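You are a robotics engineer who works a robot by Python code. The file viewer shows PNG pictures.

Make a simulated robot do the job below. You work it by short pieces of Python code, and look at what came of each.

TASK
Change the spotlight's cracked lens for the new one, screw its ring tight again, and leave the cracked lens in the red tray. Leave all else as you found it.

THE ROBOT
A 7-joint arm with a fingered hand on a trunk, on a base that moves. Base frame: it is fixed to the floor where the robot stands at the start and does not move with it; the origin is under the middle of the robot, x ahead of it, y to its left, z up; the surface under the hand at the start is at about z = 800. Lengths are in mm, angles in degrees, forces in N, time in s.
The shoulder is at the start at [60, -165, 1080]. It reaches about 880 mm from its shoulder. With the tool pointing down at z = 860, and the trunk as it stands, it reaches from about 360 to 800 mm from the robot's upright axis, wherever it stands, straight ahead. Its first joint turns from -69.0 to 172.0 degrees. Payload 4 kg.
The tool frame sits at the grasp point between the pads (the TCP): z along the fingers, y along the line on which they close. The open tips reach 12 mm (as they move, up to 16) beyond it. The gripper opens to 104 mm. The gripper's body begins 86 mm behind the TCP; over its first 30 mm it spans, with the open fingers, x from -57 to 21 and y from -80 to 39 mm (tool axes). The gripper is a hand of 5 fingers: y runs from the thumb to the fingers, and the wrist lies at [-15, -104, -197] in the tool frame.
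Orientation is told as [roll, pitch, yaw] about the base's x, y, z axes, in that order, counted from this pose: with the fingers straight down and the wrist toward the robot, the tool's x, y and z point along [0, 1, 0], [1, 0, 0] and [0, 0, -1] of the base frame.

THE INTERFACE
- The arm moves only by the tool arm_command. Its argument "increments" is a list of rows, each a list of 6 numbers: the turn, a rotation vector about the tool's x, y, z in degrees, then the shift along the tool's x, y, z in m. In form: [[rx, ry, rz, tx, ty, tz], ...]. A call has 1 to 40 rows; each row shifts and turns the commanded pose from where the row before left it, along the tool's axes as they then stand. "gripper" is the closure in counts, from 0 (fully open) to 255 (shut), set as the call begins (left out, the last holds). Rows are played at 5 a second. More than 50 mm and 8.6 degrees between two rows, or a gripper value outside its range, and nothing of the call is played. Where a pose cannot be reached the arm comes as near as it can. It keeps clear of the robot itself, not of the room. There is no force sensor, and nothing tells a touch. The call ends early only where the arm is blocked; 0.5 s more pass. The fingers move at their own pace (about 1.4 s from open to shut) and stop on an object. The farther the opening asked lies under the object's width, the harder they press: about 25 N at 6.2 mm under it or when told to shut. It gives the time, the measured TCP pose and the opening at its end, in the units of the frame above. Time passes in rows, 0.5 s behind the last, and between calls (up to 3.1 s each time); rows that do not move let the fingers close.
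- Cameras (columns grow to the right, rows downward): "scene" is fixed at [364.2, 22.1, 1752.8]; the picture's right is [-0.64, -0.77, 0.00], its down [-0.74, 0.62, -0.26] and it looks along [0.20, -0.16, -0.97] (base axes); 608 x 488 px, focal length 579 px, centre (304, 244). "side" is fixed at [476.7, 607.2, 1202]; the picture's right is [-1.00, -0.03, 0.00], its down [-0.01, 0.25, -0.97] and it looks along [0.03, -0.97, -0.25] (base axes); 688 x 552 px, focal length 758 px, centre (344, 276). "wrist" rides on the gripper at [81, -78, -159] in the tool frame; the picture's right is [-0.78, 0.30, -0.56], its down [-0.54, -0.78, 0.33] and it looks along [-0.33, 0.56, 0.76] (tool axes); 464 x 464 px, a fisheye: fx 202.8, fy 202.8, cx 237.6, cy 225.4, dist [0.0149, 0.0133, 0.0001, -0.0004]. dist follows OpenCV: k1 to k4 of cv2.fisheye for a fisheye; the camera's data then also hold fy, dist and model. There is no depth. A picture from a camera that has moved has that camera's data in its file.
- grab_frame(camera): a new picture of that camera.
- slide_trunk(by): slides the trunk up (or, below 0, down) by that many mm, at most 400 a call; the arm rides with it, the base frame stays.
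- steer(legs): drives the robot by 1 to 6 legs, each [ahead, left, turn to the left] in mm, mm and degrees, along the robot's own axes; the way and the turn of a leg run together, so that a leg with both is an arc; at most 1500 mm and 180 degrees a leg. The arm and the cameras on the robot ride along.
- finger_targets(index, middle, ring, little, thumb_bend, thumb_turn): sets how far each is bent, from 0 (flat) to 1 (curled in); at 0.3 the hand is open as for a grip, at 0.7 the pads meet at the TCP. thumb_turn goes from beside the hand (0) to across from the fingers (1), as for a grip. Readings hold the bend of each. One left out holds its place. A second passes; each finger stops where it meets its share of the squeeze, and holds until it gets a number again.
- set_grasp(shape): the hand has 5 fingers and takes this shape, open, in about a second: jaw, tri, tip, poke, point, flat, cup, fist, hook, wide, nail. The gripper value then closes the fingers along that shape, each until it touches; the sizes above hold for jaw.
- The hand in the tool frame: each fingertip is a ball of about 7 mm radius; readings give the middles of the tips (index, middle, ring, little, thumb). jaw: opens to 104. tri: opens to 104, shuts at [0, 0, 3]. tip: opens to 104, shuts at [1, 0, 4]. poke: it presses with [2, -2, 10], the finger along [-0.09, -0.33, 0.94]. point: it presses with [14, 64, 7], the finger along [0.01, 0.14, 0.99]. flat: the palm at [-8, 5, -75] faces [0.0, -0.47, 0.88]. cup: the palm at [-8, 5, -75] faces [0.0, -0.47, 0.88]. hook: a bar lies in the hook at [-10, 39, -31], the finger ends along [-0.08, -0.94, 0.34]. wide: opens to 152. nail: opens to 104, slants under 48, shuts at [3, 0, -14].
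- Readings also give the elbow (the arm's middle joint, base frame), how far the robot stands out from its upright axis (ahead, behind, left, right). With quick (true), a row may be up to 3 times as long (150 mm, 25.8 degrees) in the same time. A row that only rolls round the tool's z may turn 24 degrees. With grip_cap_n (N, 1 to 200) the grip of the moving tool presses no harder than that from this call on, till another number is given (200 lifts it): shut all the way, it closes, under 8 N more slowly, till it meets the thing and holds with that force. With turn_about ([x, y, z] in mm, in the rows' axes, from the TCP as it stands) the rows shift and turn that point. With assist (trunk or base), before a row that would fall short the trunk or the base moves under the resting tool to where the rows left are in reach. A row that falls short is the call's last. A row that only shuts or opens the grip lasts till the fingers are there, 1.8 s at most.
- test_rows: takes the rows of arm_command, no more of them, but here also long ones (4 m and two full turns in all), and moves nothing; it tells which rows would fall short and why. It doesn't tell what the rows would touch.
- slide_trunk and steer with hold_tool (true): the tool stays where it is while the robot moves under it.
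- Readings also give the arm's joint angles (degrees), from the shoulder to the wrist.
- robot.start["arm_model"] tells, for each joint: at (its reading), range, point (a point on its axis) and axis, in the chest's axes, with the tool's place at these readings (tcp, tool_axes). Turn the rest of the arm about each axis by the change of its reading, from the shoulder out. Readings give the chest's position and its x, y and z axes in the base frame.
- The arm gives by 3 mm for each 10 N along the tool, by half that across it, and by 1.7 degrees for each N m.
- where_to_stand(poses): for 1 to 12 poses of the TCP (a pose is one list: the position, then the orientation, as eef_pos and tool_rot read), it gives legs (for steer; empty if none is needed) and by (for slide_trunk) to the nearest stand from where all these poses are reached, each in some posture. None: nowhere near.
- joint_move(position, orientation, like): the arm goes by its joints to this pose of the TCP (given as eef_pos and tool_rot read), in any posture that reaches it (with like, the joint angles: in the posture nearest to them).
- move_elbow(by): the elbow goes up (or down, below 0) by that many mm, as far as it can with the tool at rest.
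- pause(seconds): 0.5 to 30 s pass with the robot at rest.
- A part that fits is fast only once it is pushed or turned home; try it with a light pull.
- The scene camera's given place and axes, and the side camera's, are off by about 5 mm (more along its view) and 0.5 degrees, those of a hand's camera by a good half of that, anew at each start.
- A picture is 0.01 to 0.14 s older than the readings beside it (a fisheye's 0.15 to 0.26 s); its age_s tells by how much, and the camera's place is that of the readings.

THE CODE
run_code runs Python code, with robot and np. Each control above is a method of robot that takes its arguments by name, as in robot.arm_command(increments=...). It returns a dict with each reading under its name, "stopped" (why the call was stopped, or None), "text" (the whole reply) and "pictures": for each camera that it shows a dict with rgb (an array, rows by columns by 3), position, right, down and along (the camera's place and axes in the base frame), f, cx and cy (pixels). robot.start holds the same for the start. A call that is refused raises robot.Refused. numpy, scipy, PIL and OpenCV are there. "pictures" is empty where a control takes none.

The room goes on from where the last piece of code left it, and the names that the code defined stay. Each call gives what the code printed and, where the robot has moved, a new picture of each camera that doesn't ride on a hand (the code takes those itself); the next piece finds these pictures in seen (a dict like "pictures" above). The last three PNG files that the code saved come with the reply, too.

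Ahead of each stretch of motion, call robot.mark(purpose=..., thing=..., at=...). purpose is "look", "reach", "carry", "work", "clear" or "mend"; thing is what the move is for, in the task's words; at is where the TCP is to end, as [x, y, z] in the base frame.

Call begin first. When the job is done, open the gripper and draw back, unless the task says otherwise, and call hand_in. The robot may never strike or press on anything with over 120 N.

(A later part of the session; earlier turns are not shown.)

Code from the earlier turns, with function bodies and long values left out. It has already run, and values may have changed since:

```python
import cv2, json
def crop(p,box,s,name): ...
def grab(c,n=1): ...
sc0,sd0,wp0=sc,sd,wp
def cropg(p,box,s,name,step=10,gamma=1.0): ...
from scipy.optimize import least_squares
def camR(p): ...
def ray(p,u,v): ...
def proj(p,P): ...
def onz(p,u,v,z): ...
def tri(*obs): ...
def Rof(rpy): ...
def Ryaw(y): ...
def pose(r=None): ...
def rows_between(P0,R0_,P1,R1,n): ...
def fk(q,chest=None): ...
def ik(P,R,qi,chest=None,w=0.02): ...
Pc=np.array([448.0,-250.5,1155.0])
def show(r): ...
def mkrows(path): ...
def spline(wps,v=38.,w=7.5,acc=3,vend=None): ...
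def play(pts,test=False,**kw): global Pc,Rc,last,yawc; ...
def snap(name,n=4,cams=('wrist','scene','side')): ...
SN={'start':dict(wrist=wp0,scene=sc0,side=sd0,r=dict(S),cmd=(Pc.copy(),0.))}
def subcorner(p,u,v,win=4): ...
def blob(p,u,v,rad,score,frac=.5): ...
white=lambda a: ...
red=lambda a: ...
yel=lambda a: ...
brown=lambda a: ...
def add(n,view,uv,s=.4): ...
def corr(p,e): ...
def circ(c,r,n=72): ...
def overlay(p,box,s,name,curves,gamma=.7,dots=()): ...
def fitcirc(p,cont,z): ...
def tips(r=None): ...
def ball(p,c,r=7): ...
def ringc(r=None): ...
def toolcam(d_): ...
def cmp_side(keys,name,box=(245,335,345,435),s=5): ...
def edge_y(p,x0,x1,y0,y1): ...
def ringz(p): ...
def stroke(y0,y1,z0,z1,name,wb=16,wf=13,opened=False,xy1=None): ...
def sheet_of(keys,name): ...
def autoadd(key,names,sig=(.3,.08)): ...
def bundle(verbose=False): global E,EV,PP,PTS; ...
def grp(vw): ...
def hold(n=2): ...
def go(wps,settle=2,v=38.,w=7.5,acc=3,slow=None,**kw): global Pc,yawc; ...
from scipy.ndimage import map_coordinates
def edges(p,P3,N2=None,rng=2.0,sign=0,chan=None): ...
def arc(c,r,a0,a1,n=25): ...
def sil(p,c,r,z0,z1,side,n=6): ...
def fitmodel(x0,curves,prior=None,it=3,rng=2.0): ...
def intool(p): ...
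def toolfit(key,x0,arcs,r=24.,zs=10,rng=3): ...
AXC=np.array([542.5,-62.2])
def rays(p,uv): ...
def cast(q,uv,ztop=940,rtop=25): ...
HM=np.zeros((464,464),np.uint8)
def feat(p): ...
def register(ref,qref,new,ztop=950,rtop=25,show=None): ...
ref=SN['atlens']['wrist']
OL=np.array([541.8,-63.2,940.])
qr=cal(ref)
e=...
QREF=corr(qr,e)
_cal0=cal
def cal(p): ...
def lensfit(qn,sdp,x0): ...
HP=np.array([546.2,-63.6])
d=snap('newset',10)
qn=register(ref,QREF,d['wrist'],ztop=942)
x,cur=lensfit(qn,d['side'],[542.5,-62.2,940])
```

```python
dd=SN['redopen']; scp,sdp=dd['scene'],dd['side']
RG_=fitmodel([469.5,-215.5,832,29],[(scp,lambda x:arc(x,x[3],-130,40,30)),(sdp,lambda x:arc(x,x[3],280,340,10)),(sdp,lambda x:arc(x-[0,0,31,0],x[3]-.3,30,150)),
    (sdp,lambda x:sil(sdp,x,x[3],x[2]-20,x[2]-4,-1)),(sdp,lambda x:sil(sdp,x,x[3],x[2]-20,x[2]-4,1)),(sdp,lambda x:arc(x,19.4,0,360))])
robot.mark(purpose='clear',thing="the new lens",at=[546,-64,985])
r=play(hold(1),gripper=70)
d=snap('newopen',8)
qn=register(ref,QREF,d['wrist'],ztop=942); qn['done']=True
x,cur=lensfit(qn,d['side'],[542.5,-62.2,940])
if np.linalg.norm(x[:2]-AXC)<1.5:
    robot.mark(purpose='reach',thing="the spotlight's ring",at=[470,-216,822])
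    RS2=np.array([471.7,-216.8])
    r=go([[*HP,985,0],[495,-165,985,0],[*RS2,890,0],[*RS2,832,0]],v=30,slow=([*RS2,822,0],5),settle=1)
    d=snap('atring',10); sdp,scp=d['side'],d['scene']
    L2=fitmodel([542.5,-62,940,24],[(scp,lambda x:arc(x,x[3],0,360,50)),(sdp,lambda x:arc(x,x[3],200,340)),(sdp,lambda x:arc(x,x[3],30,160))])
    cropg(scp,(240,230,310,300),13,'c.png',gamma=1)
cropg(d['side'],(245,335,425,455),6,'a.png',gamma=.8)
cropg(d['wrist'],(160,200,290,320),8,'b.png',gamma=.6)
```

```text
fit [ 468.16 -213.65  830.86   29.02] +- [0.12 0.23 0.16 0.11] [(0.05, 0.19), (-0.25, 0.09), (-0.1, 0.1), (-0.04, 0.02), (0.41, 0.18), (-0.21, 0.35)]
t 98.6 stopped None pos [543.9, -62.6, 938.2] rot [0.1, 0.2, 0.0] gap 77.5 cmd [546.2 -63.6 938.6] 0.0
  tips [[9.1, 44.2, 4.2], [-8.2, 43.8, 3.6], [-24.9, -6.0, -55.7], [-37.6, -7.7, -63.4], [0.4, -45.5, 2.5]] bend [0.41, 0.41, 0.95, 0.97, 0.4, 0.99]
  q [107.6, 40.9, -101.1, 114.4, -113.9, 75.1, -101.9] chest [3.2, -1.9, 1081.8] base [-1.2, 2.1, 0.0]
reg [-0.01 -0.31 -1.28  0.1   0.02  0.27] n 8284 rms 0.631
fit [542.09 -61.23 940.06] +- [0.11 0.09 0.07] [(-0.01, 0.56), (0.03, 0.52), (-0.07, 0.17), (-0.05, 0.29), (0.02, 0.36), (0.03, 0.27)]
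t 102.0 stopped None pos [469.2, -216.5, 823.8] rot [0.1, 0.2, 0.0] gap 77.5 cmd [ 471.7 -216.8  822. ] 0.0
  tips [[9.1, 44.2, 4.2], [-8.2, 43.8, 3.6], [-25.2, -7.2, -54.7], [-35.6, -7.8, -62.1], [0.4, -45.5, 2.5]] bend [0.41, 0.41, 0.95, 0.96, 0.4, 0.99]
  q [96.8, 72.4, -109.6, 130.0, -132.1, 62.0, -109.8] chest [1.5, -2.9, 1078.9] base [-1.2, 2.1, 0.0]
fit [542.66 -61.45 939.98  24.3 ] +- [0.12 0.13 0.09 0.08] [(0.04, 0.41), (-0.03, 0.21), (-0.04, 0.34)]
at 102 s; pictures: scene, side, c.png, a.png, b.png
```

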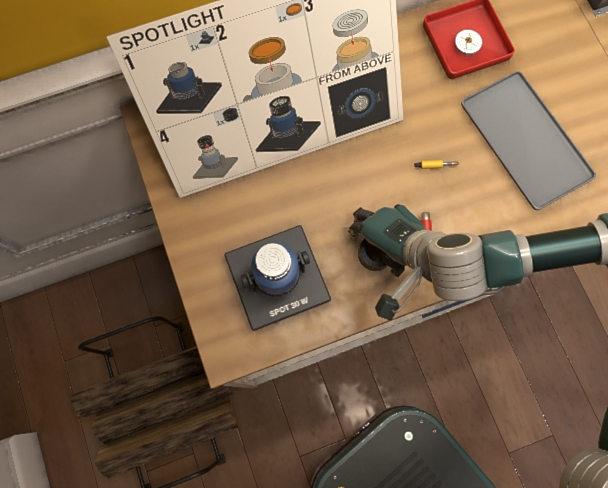

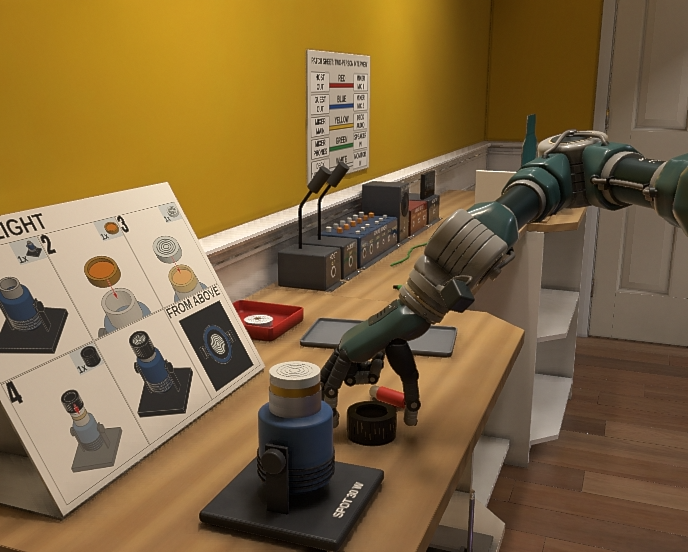

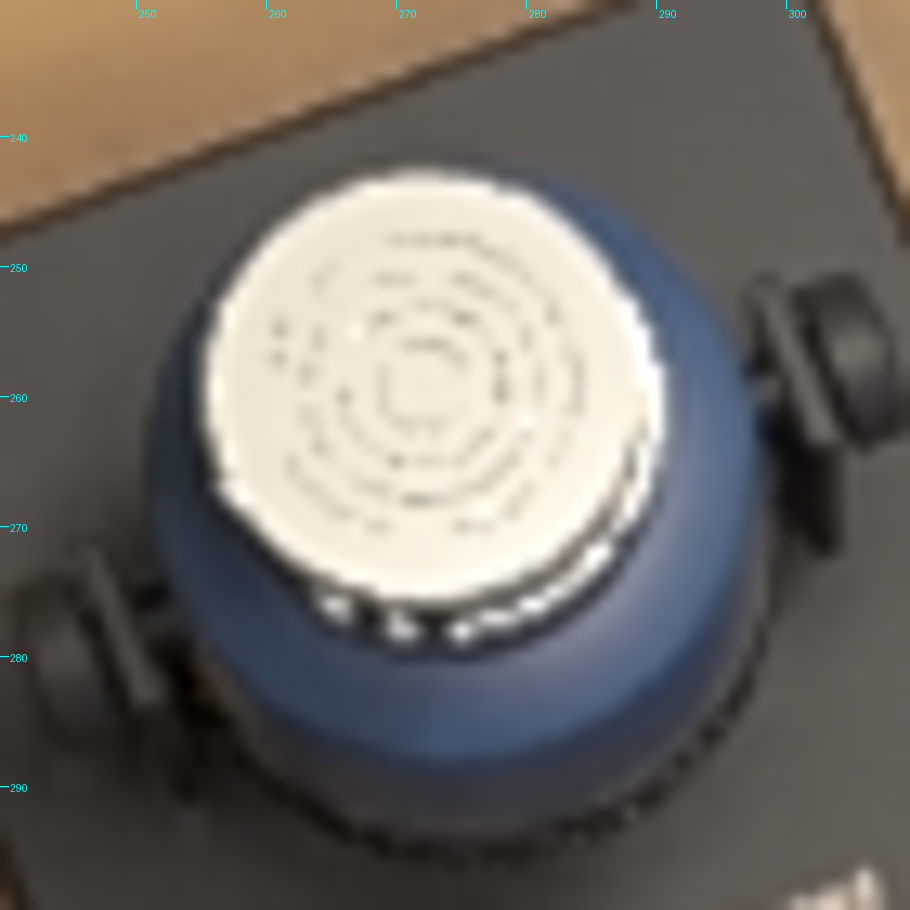

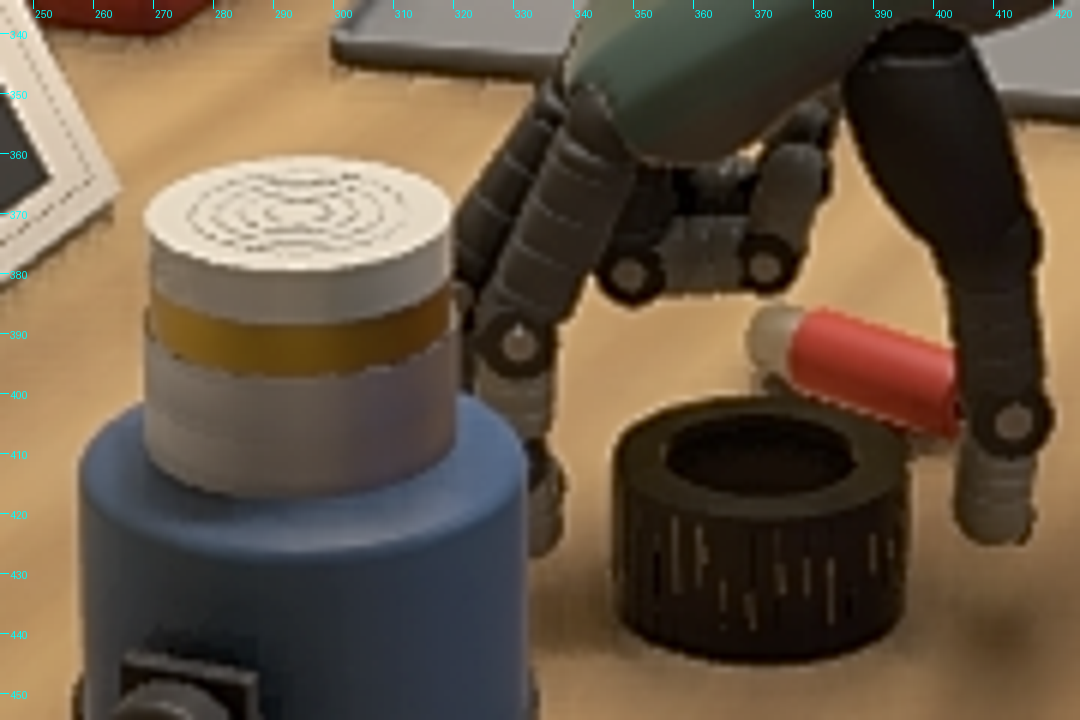

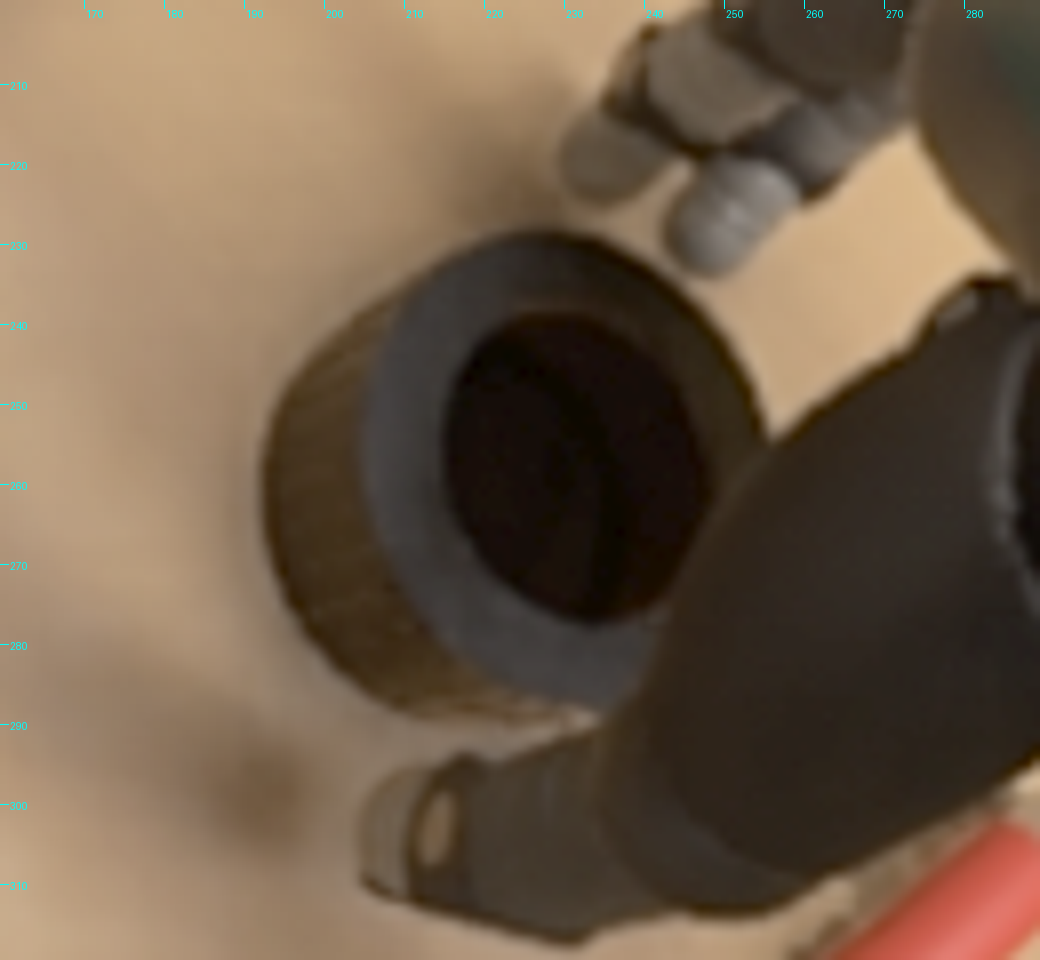

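```python
def ringtool(key,x0,zs=.01):
    p=intool(SN[key]['wrist'])
    cur=[(p,lambda x:arc(x,29,35,60,8)),(p,lambda x:arc(x,29,120,160,10)),(p,lambda x:arc(x+[0,0,31],28.7,-60,20,20)),(p,lambda x:arc(x,19.4,-110,20,20))]
    x=fitmodel(x0,cur,prior=[10,10,zs],rng=3); return x,cur,p
x,cur,p=ringtool('ringdown',[0.5,-1,-9.5])
x,cur,p=ringtool('atring',[2.8,-1,-7.5]); overlay(p,(160,200,290,320),8,'b.png',[c[1](x) for c in cur],gamma=.6)
dx=Ryaw(0)@np.array([x[0]-.8,x[1]+.8,0]); print(dx)
r=play([[*(RS2+dx[:2]),821,0]]*2,gripper=110)
r=play(hold(1),gripper=255,grip_cap_n=200)
d=snap('ringgrip',8); print(ringc())
x,cur,p=ringtool('ringgrip',[0.8,-.8,-9]); overlay(p,(160,200,290,320),8,'c.png',[c[1](x) for c in cur],gamma=.6)
cropg(d['side'],(245,335,425,455),6,'a.png',gamma=.8)
```

```text
fit [ 0.87 -0.76 -9.5 ] +- [0.08 0.11 0.01] [(0.26, 0.18), (0.67, 0.7), (0.1, 0.12), (-0.07, 0.25)]
fit [ 2.08 -1.06 -7.5 ] +- [0.1  0.18 0.01] [(0.82, 0.16), (1.24, 0.82), (0.16, 0.14), (-0.21, 0.37)]
[-0.26  1.28  0.  ]
t 102.9 stopped None pos [468.7, -214.8, 822.6] rot [0.1, 0.2, 0.0] gap 63.6 cmd [ 471.4 -215.5  821. ] 0.0
  tips [[9.4, 37.8, 3.7], [-8.9, 36.8, 4.3], [-25.2, -7.2, -54.7], [-35.6, -7.8, -62.1], [0.1, -40.0, 3.2]] bend [0.46, 0.47, 0.95, 0.96, 0.44, 0.99]
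  q [96.7, 72.2, -109.6, 130.2, -132.4, 62.2, -109.4] chest [1.4, -2.9, 1078.9] base [-1.2, 2.1, 0.0]
t 103.8 stopped None pos [468.8, -214.8, 822.8] rot [0.1, 0.2, 0.0] gap 52.9 cmd [ 471.4 -215.5  821. ] 0.0
  tips [[9.3, 31.4, 4.0], [-7.7, 33.2, 4.5], [-25.5, -5.7, -55.1], [-35.6, -7.8, -62.1], [0.5, -38.3, 2.8]] bend [0.51, 0.5, 0.95, 0.96, 0.48, 1.0]
  q [96.7, 72.2, -109.6, 130.2, -132.4, 62.2, -109.4] chest [1.5, -2.8, 1078.9] base [-1.2, 2.1, 0.0]
[-2.88 -2.47 35.99]
fit [ 0.27 -1.59 -9.  ] +- [0.09 0.13 0.01] [(0.35, 0.09), (0.81, 0.59), (0.1, 0.15), (-0.14, 0.31)]
at 104 s; pictures: scene, side, b.png, c.png, a.png
```

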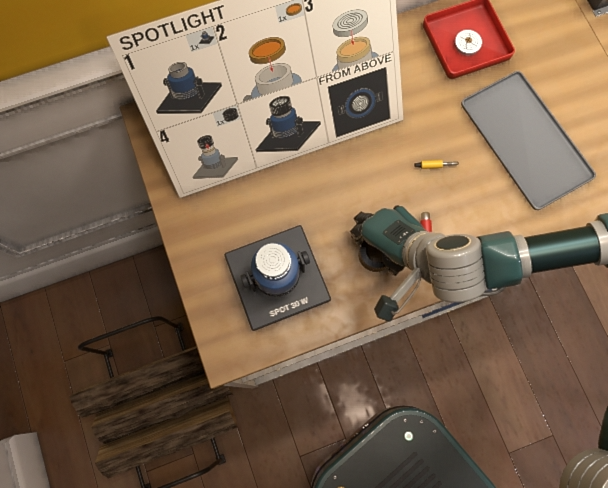

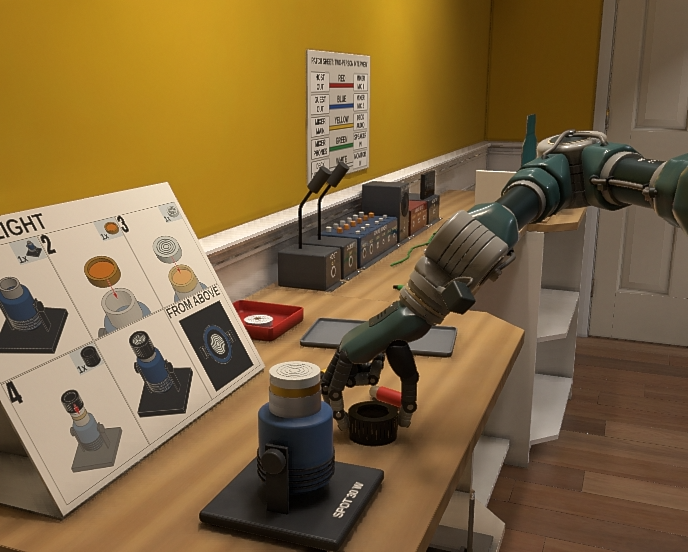

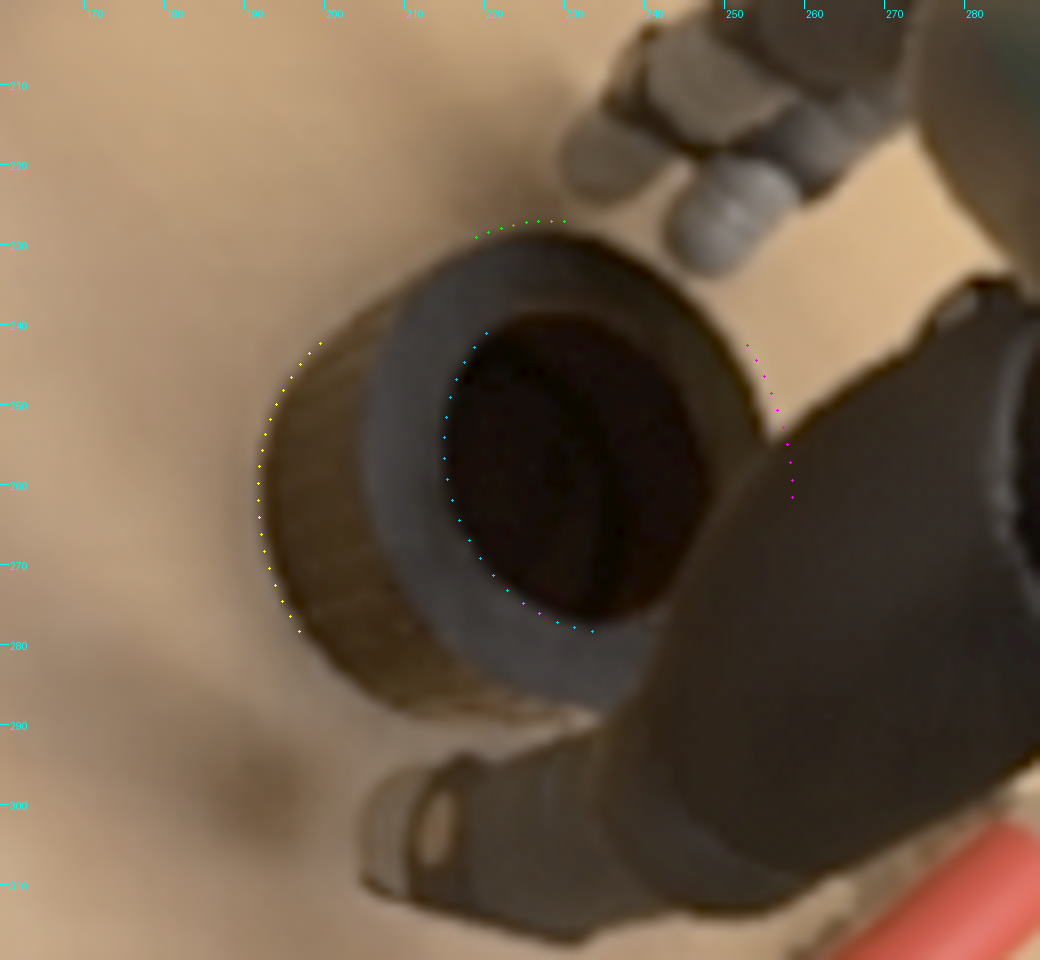

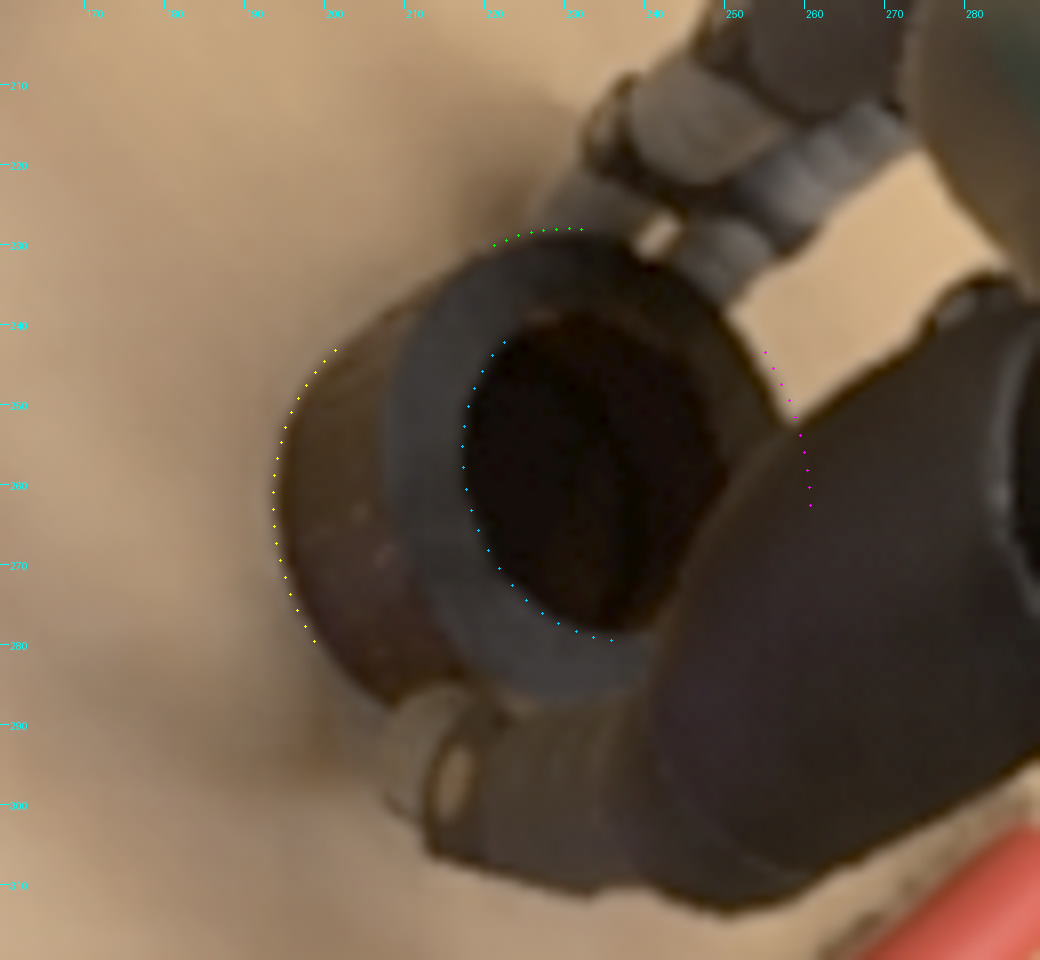

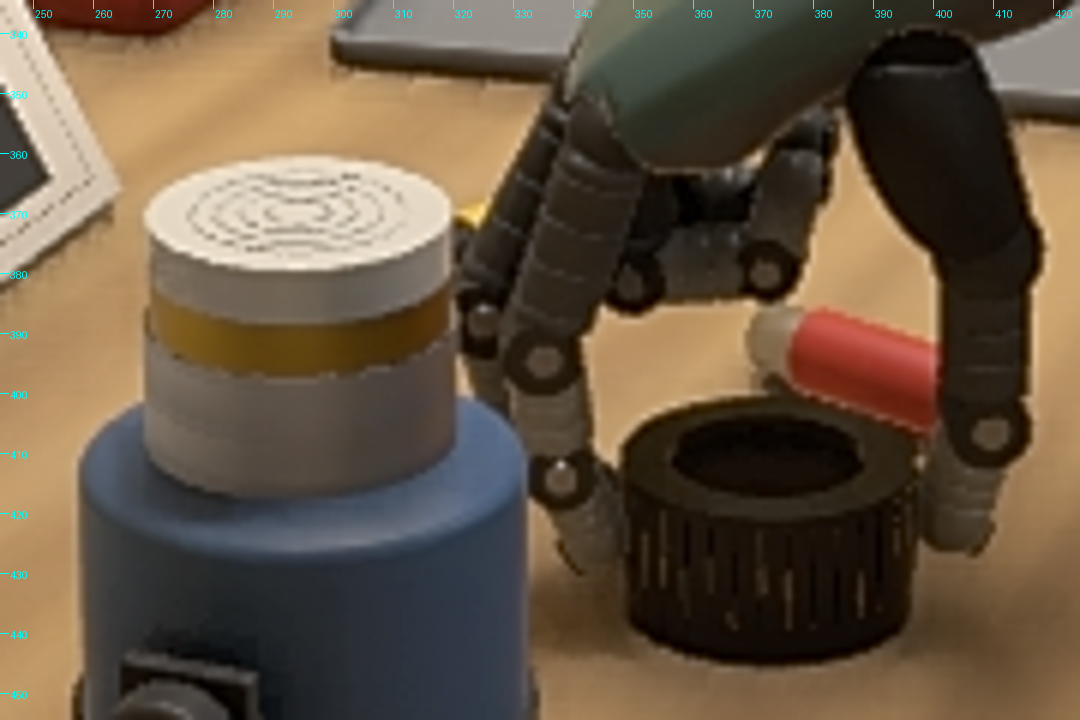

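```python
r=play(hold(3),gripper=255)
if r['finger_gap']<47:
    robot.mark(purpose='carry',thing="the spotlight's ring onto the spotlight",at=[544,-63,939])
    HP=np.array([546.0,-63.5]); P0=Pc[:2].copy()
    r=go([[*P0,870,0],[485,-185,1000,0],[*HP,1000,0],[*HP,975,0]],v=30,slow=([*HP,966,0],4.5),settle=2)
    d=snap('ringhover',10); print(ringc())
    x,cur,p=ringtool('ringhover',[0.8,-.8,-9])
    cropg(d['side'],(245,315,345,425),9,'a.png',gamma=.6)
    cropg(d['wrist'],(160,210,280,310),9,'b.png',gamma=.6)
```

```text
t 104.9 stopped None pos [468.7, -214.8, 822.5] rot [0.1, 0.2, 0.0] gap 44.5 cmd [ 471.4 -215.5  821. ] 0.0
  tips [[9.3, 31.4, 4.0], [-8.6, 29.9, 3.5], [-24.8, -5.7, -63.6], [-35.5, -7.5, -69.2], [0.5, -34.3, 2.4]] bend [0.52, 0.52, 1.0, 1.0, 0.55, 1.0]
  q [96.7, 72.2, -109.6, 130.2, -132.4, 62.2, -109.4] chest [1.5, -2.9, 1078.9] base [-1.2, 2.1, 0.0]
t 108.7 stopped None pos [544.6, -62.7, 966.7] rot [0.1, 0.2, 0.0] gap 44.6 cmd [546.  -63.5 966. ] 0.0
  tips [[9.3, 31.4, 4.0], [-8.6, 29.9, 3.5], [-24.4, -5.0, -65.2], [-36.7, -6.0, -71.1], [0.5, -34.3, 2.4]] bend [0.52, 0.52, 1.0, 1.0, 0.55, 1.0]
  q [111.2, 40.8, -100.0, 113.4, -109.5, 76.6, -104.0] chest [2.2, -2.9, 1079.9] base [-1.2, 2.1, 0.0]
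[ 3.02 -1.2  33.2 ]
fit [ 0.19 -1.22 -9.  ] +- [0.09 0.12 0.01] [(0.27, 0.18), (1.01, 0.89), (0.06, 0.32), (-0.09, 0.5)]
at 109 s; pictures: scene, side, a.png, b.png
```

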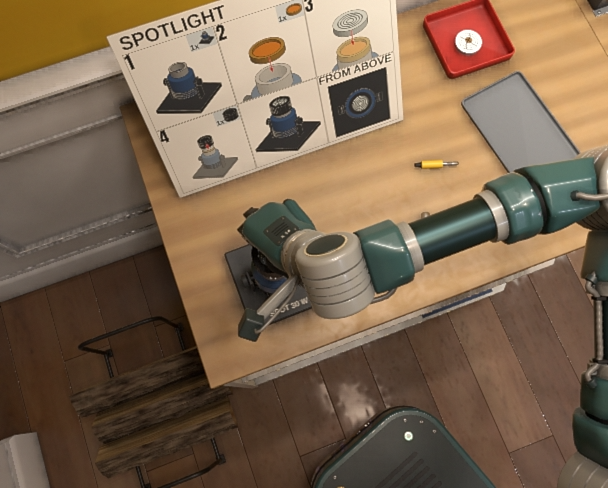

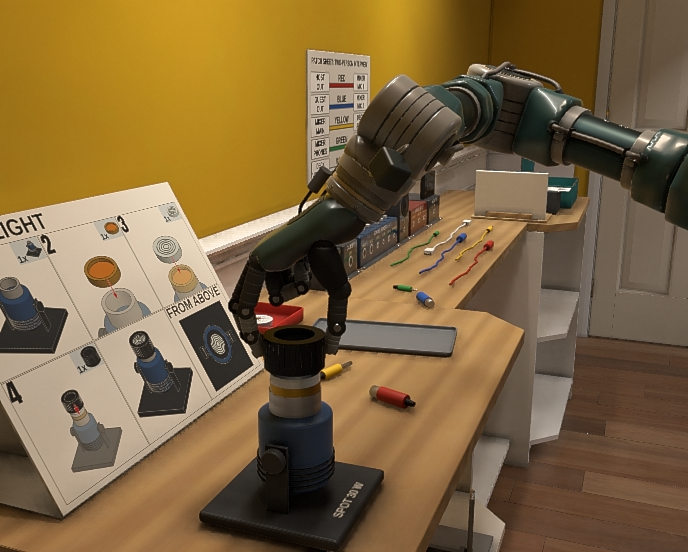

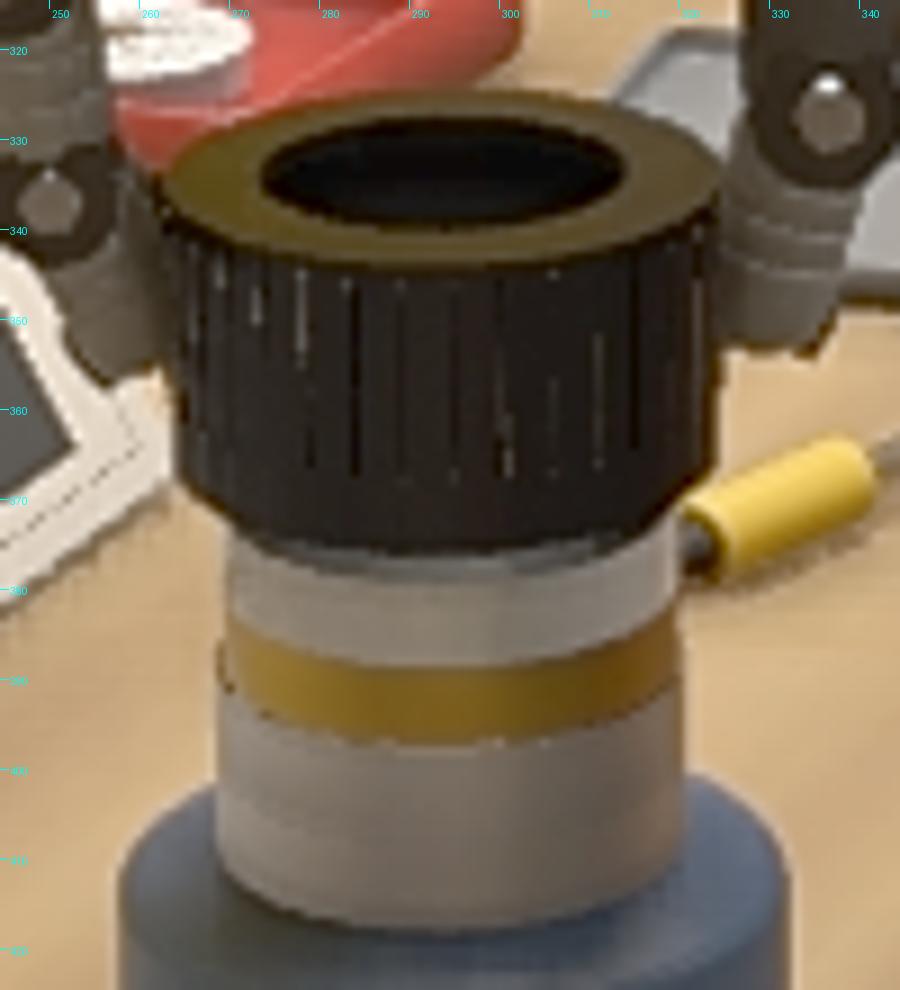

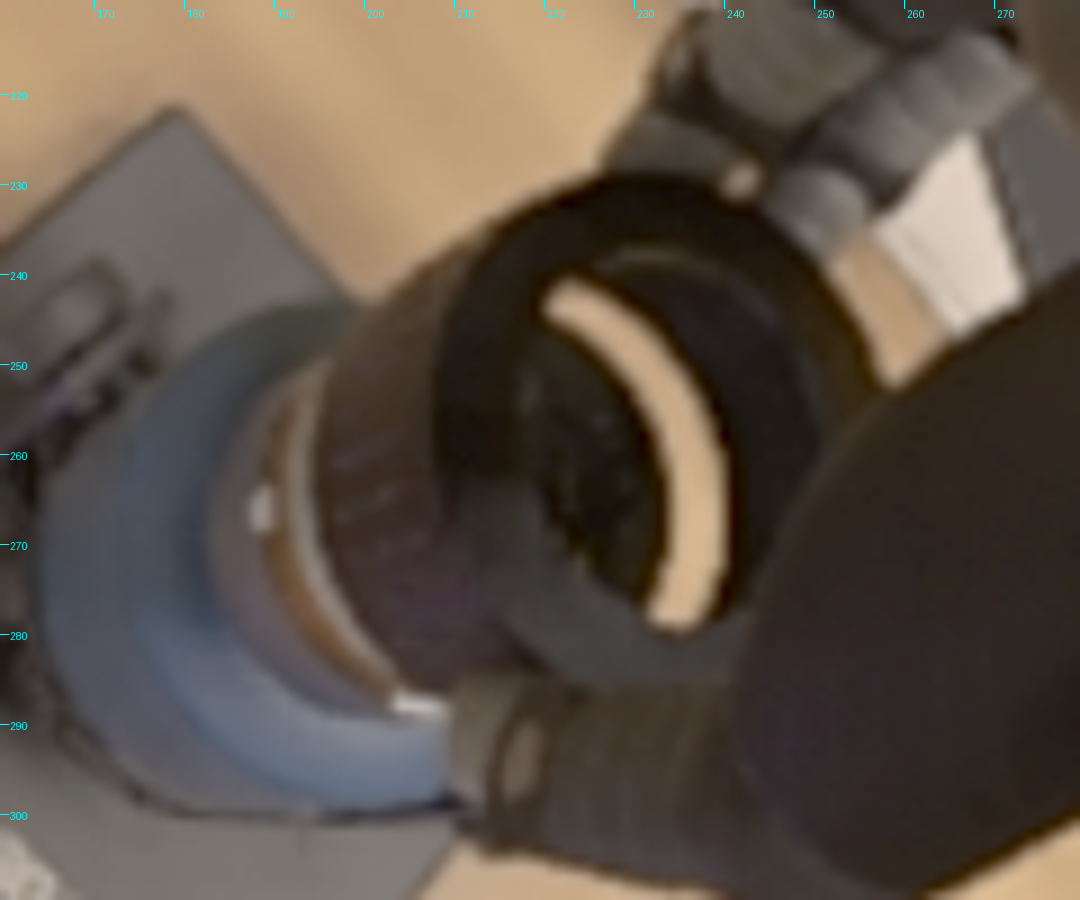

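```python
cv2.circle(HM,(248,351),32,1,-1)
L2c=np.array([542.66,-61.45,940.])
def ringfit(key,x0,lens_seen=True,plot='b.png'):
    d=SN[key]; sdp=d['side']
    qn=register(ref,QREF,d['wrist'],ztop=x0[2]+31,rtop=28); qn['done']=True
    if lens_seen:
        print(' lens in this view:',end=' ')
        xl=fitmodel(L2c,[(qn,lambda x:arc(x,24,-60,10,20),dict()),(qn,lambda x:arc(x-[0,0,9],24,100,170,20))],prior=[5,5,.01])
    H=np.array([0,0,31.,0,0])
    cur=[(qn,lambda x:arc(x,x[3],75,150,20)),(qn,lambda x:arc(x+H,x[3]+.3,50,65,6)),(qn,lambda x:arc(x+H,x[3]+.3,-45,-25,8)),(qn,lambda x:sil(qn,x,x[3]+.2,x[2]+3,x[2]+28,-1,8))]
    if lens_seen: cur+=[(qn,lambda x:arc(x,x[4],-60,0,20))]
    cur+=[(sdp,lambda x:arc(x+H,x[3]+.3,225,320)),(sdp,lambda x:arc(x+H,19.4,0,360,40)),(sdp,lambda x:arc(x,x[3],15,165)),
          (sdp,lambda x:sil(sdp,x,x[3],x[2]+1,x[2]+9,-1)),(sdp,lambda x:sil(sdp,x,x[3],x[2]+1,x[2]+9,1))]
    x=fitmodel(x0,cur,prior=[5,5,5,.5,2])
    overlay(qn,(160,210,280,310),9,plot,[c[1](x) for c in cur if c[0] is qn]+[circ(L2c,24)],gamma=.6)
    overlay(sdp,(245,315,345,425),9,'a.png',[c[1](x) for c in cur if c[0] is sdp],gamma=.6)
    return x
x=ringfit('ringhover',[542.8,-62,945,28.3,25.8])
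```

```text
reg [ 0.   -0.23 -0.88  0.14 -0.19  0.22] n 5917 rms 0.753
 lens in this view: fit [541.85 -61.07 940.  ] +- [0.12 0.22 0.01] [(-0.06, 0.08), (-0.15, 0.51)]
fit [542.42 -62.89 944.43  28.53  26.27] +- [0.08 0.16 0.08 0.08 0.12] [(-0.3, 0.35), (0.2, 0.14), (-0.03, 0.08), (-0.66, 0.12), (0.01, 0.07), (-0.02, 0.15), (-0.16, 0.28), (0.05, 0.58), (-0.03, 0.28), (0.26, 0.34)]
at 109 s; pictures: b.png, a.png
```

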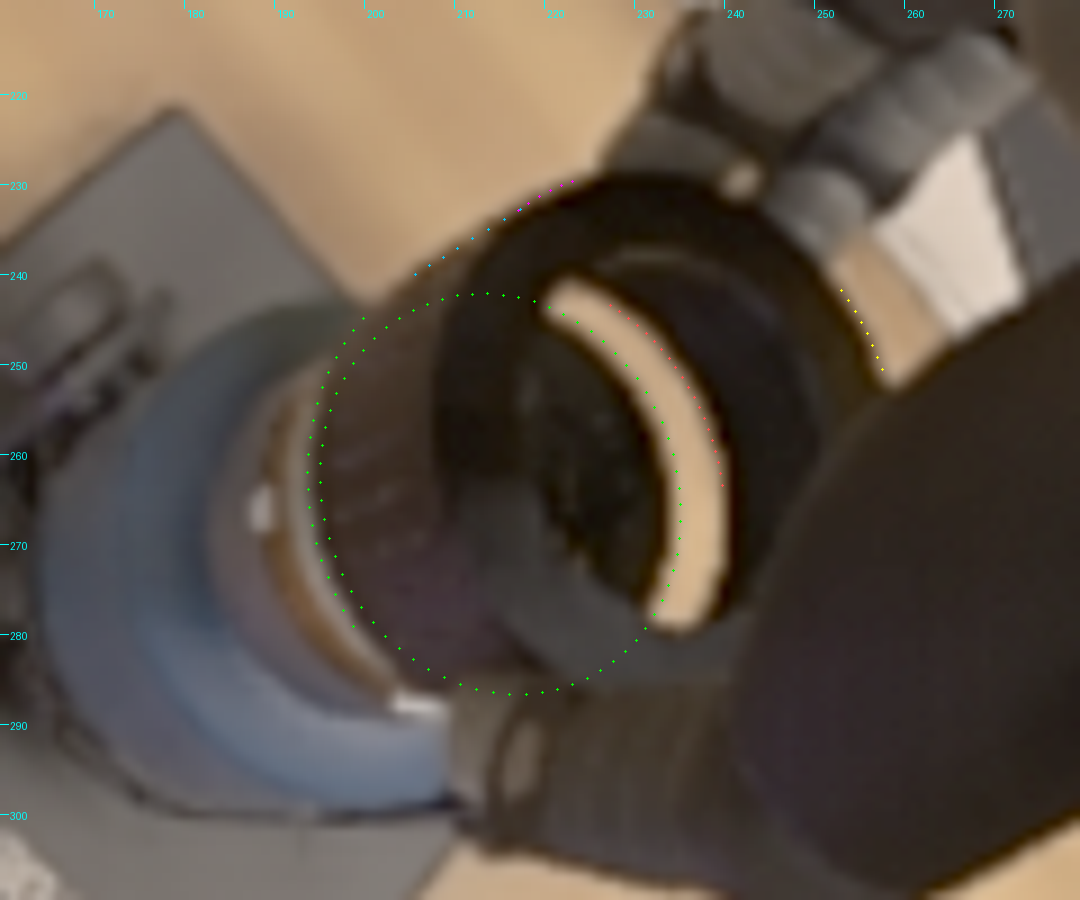

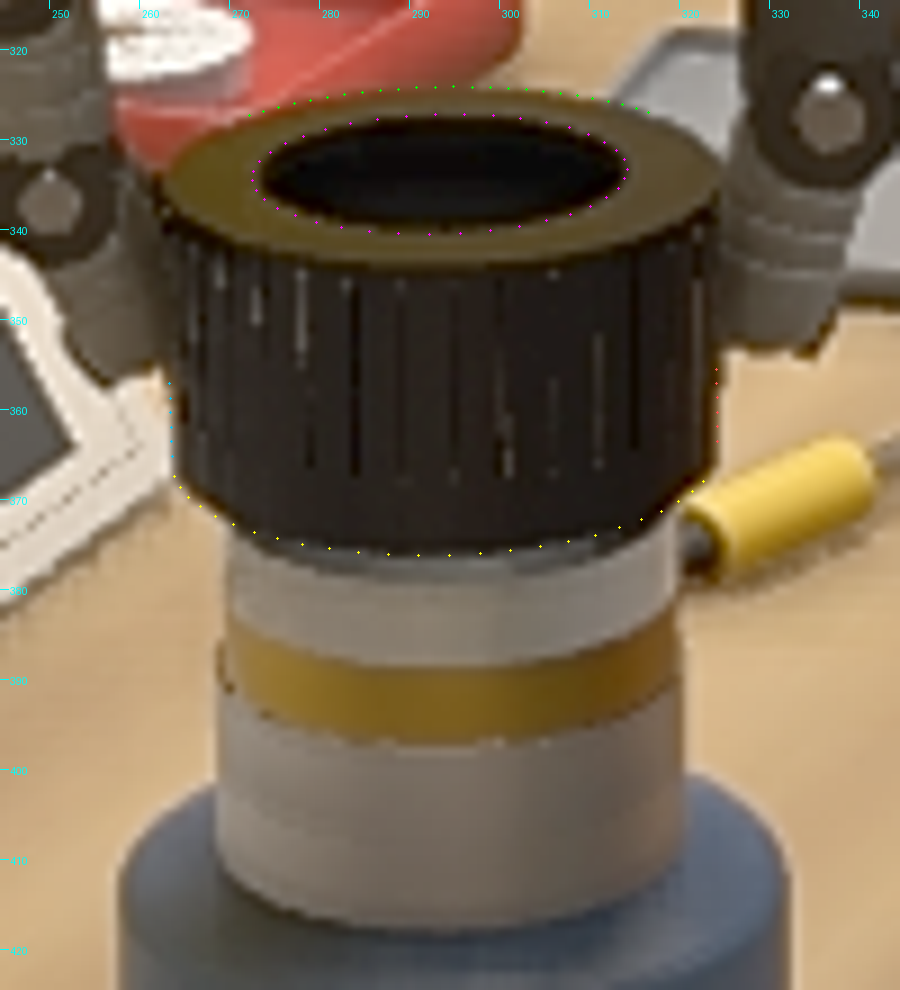

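```python
HP=np.array([546.1,-62.5])
r=play([[*HP,z,0] for z in (964.5,962,959,956,952.5,949,946.2,946.2,946.2)])
d=snap('ringmid',10)
x=ringfit('ringmid',[542.5,-62,924.6,28.5,26],lens_seen=False)
```

```text
t 110.6 stopped None pos [543.6, -62.5, 947.6] rot [0.1, 0.2, 0.0] gap 44.6 cmd [546.1 -62.5 946.2] 0.0
  tips [[9.3, 31.4, 4.0], [-8.6, 29.9, 3.5], [-24.4, -5.0, -65.2], [-36.7, -6.0, -71.1], [0.5, -34.3, 2.4]] bend [0.52, 0.52, 1.0, 1.0, 0.55, 1.0]
  q [109.2, 40.7, -101.0, 114.1, -112.2, 75.5, -102.4] chest [2.2, -2.9, 1079.9] base [-1.2, 2.1, 0.0]
reg [-0.05 -0.84 -1.43 -0.02  0.04  0.13] n 5917 rms 0.624
fit [542.37 -61.95 924.36  28.63  26.  ] +- [0.08 0.14 0.09 0.07 2.  ] [(-0.15, 0.53), (-0.05, 0.14), (0.05, 0.08), (-0.61, 0.26), (-0.06, 0.5), (-0.19, 0.46), (-0.13, 0.21), (-0.16, 0.08), (0.06, 0.41)]
at 111 s; pictures: scene, side, b.png, a.png
```

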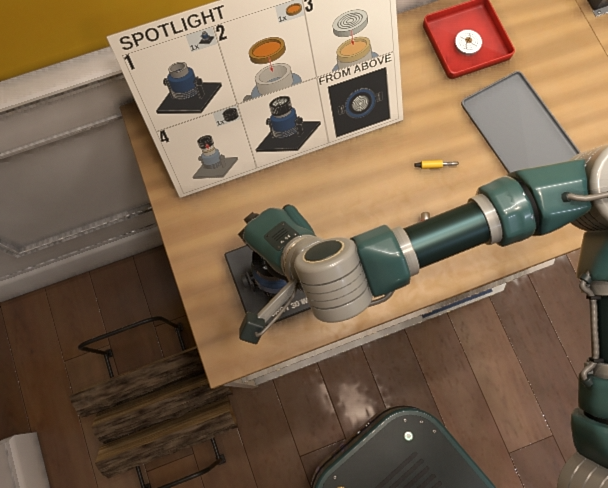

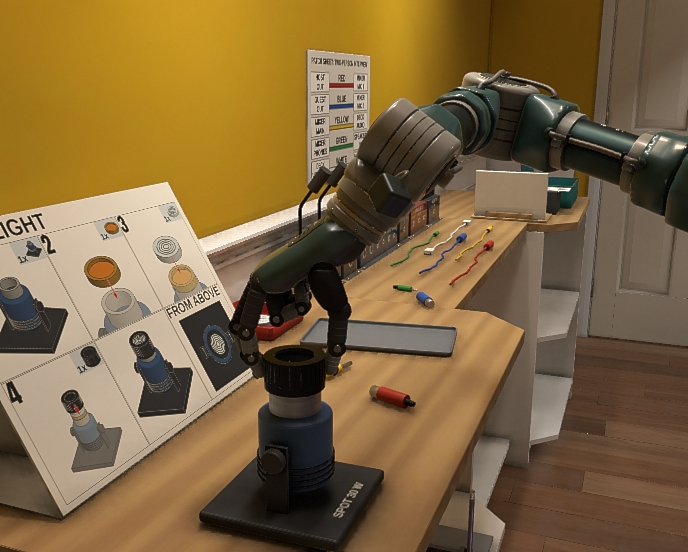

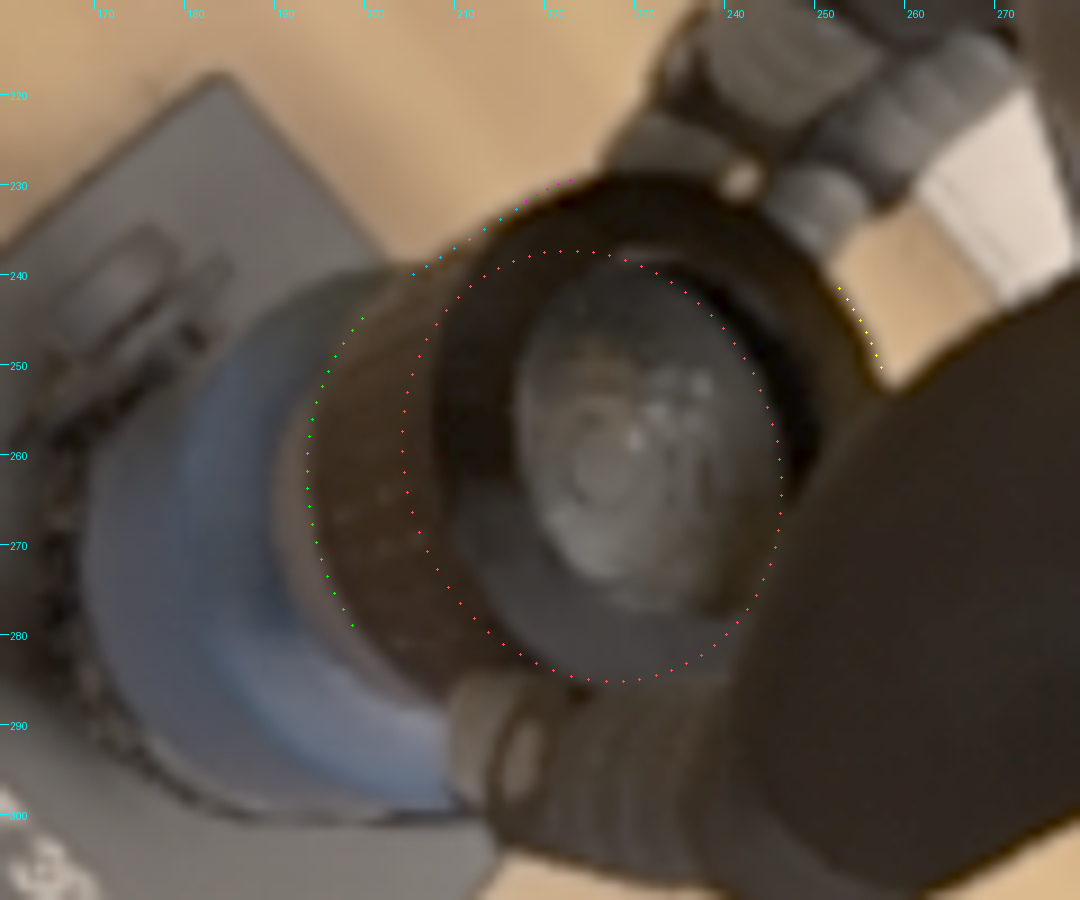

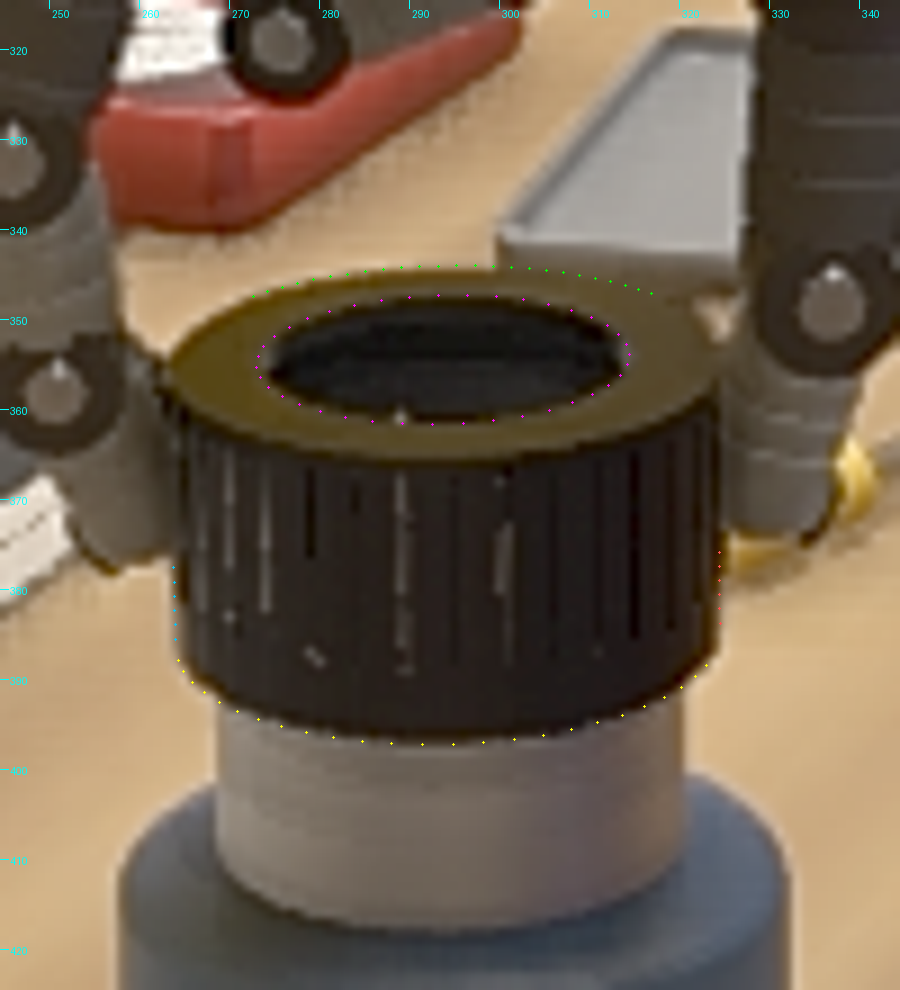

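```python
HP=np.array([546.2,-62.7])
r=play([[*HP,z,0] for z in (944,941.5,939,936.7,936.7)])
d=snap('ringon',8); print(ringz(d['side']),'start',ringz(sd0),'turn5',ringz(SN['turn5']['side']))
x=ringfit('ringon',[542.5,-62,916.3,28.5,26],lens_seen=False)
```

```text
t 111.7 stopped None pos [544.9, -61.4, 942.0] rot [0.1, 0.1, 0.1] gap 44.6 cmd [546.2 -62.7 936.7] 0.0
  tips [[9.3, 31.4, 4.0], [-8.6, 29.9, 3.5], [-24.4, -5.0, -65.2], [-36.7, -6.0, -71.1], [0.5, -34.3, 2.4]] bend [0.52, 0.52, 1.0, 1.0, 0.55, 1.0]
  q [108.6, 40.5, -101.3, 113.9, -112.9, 75.1, -102.2] chest [2.5, -2.1, 1079.4] base [-1.2, 2.1, 0.0]
(np.float64(403.43944288497624), np.float64(350.45061897169387)) start (np.float64(409.48296730951745), np.float64(356.22697775208184)) turn5 (np.float64(405.4637682218619), np.float64(352.57589282263035))
reg [ 0.02 -0.52 -2.94  0.03 -0.15  0.1 ] n 5917 rms 0.765
fit [543.7  -60.48 918.61  27.74  26.  ] +- [0.1  0.23 0.11 0.12 2.  ] [(-0.12, 0.23), (0.87, 0.09), (1.22, 0.01), (-1.09, 0.25), (-0.12, 0.89), (-0.23, 0.66), (-0.08, 0.42), (0.09, 0.29), (1.14, 0.03)]
at 112 s; pictures: scene, side, b.png, a.png
```

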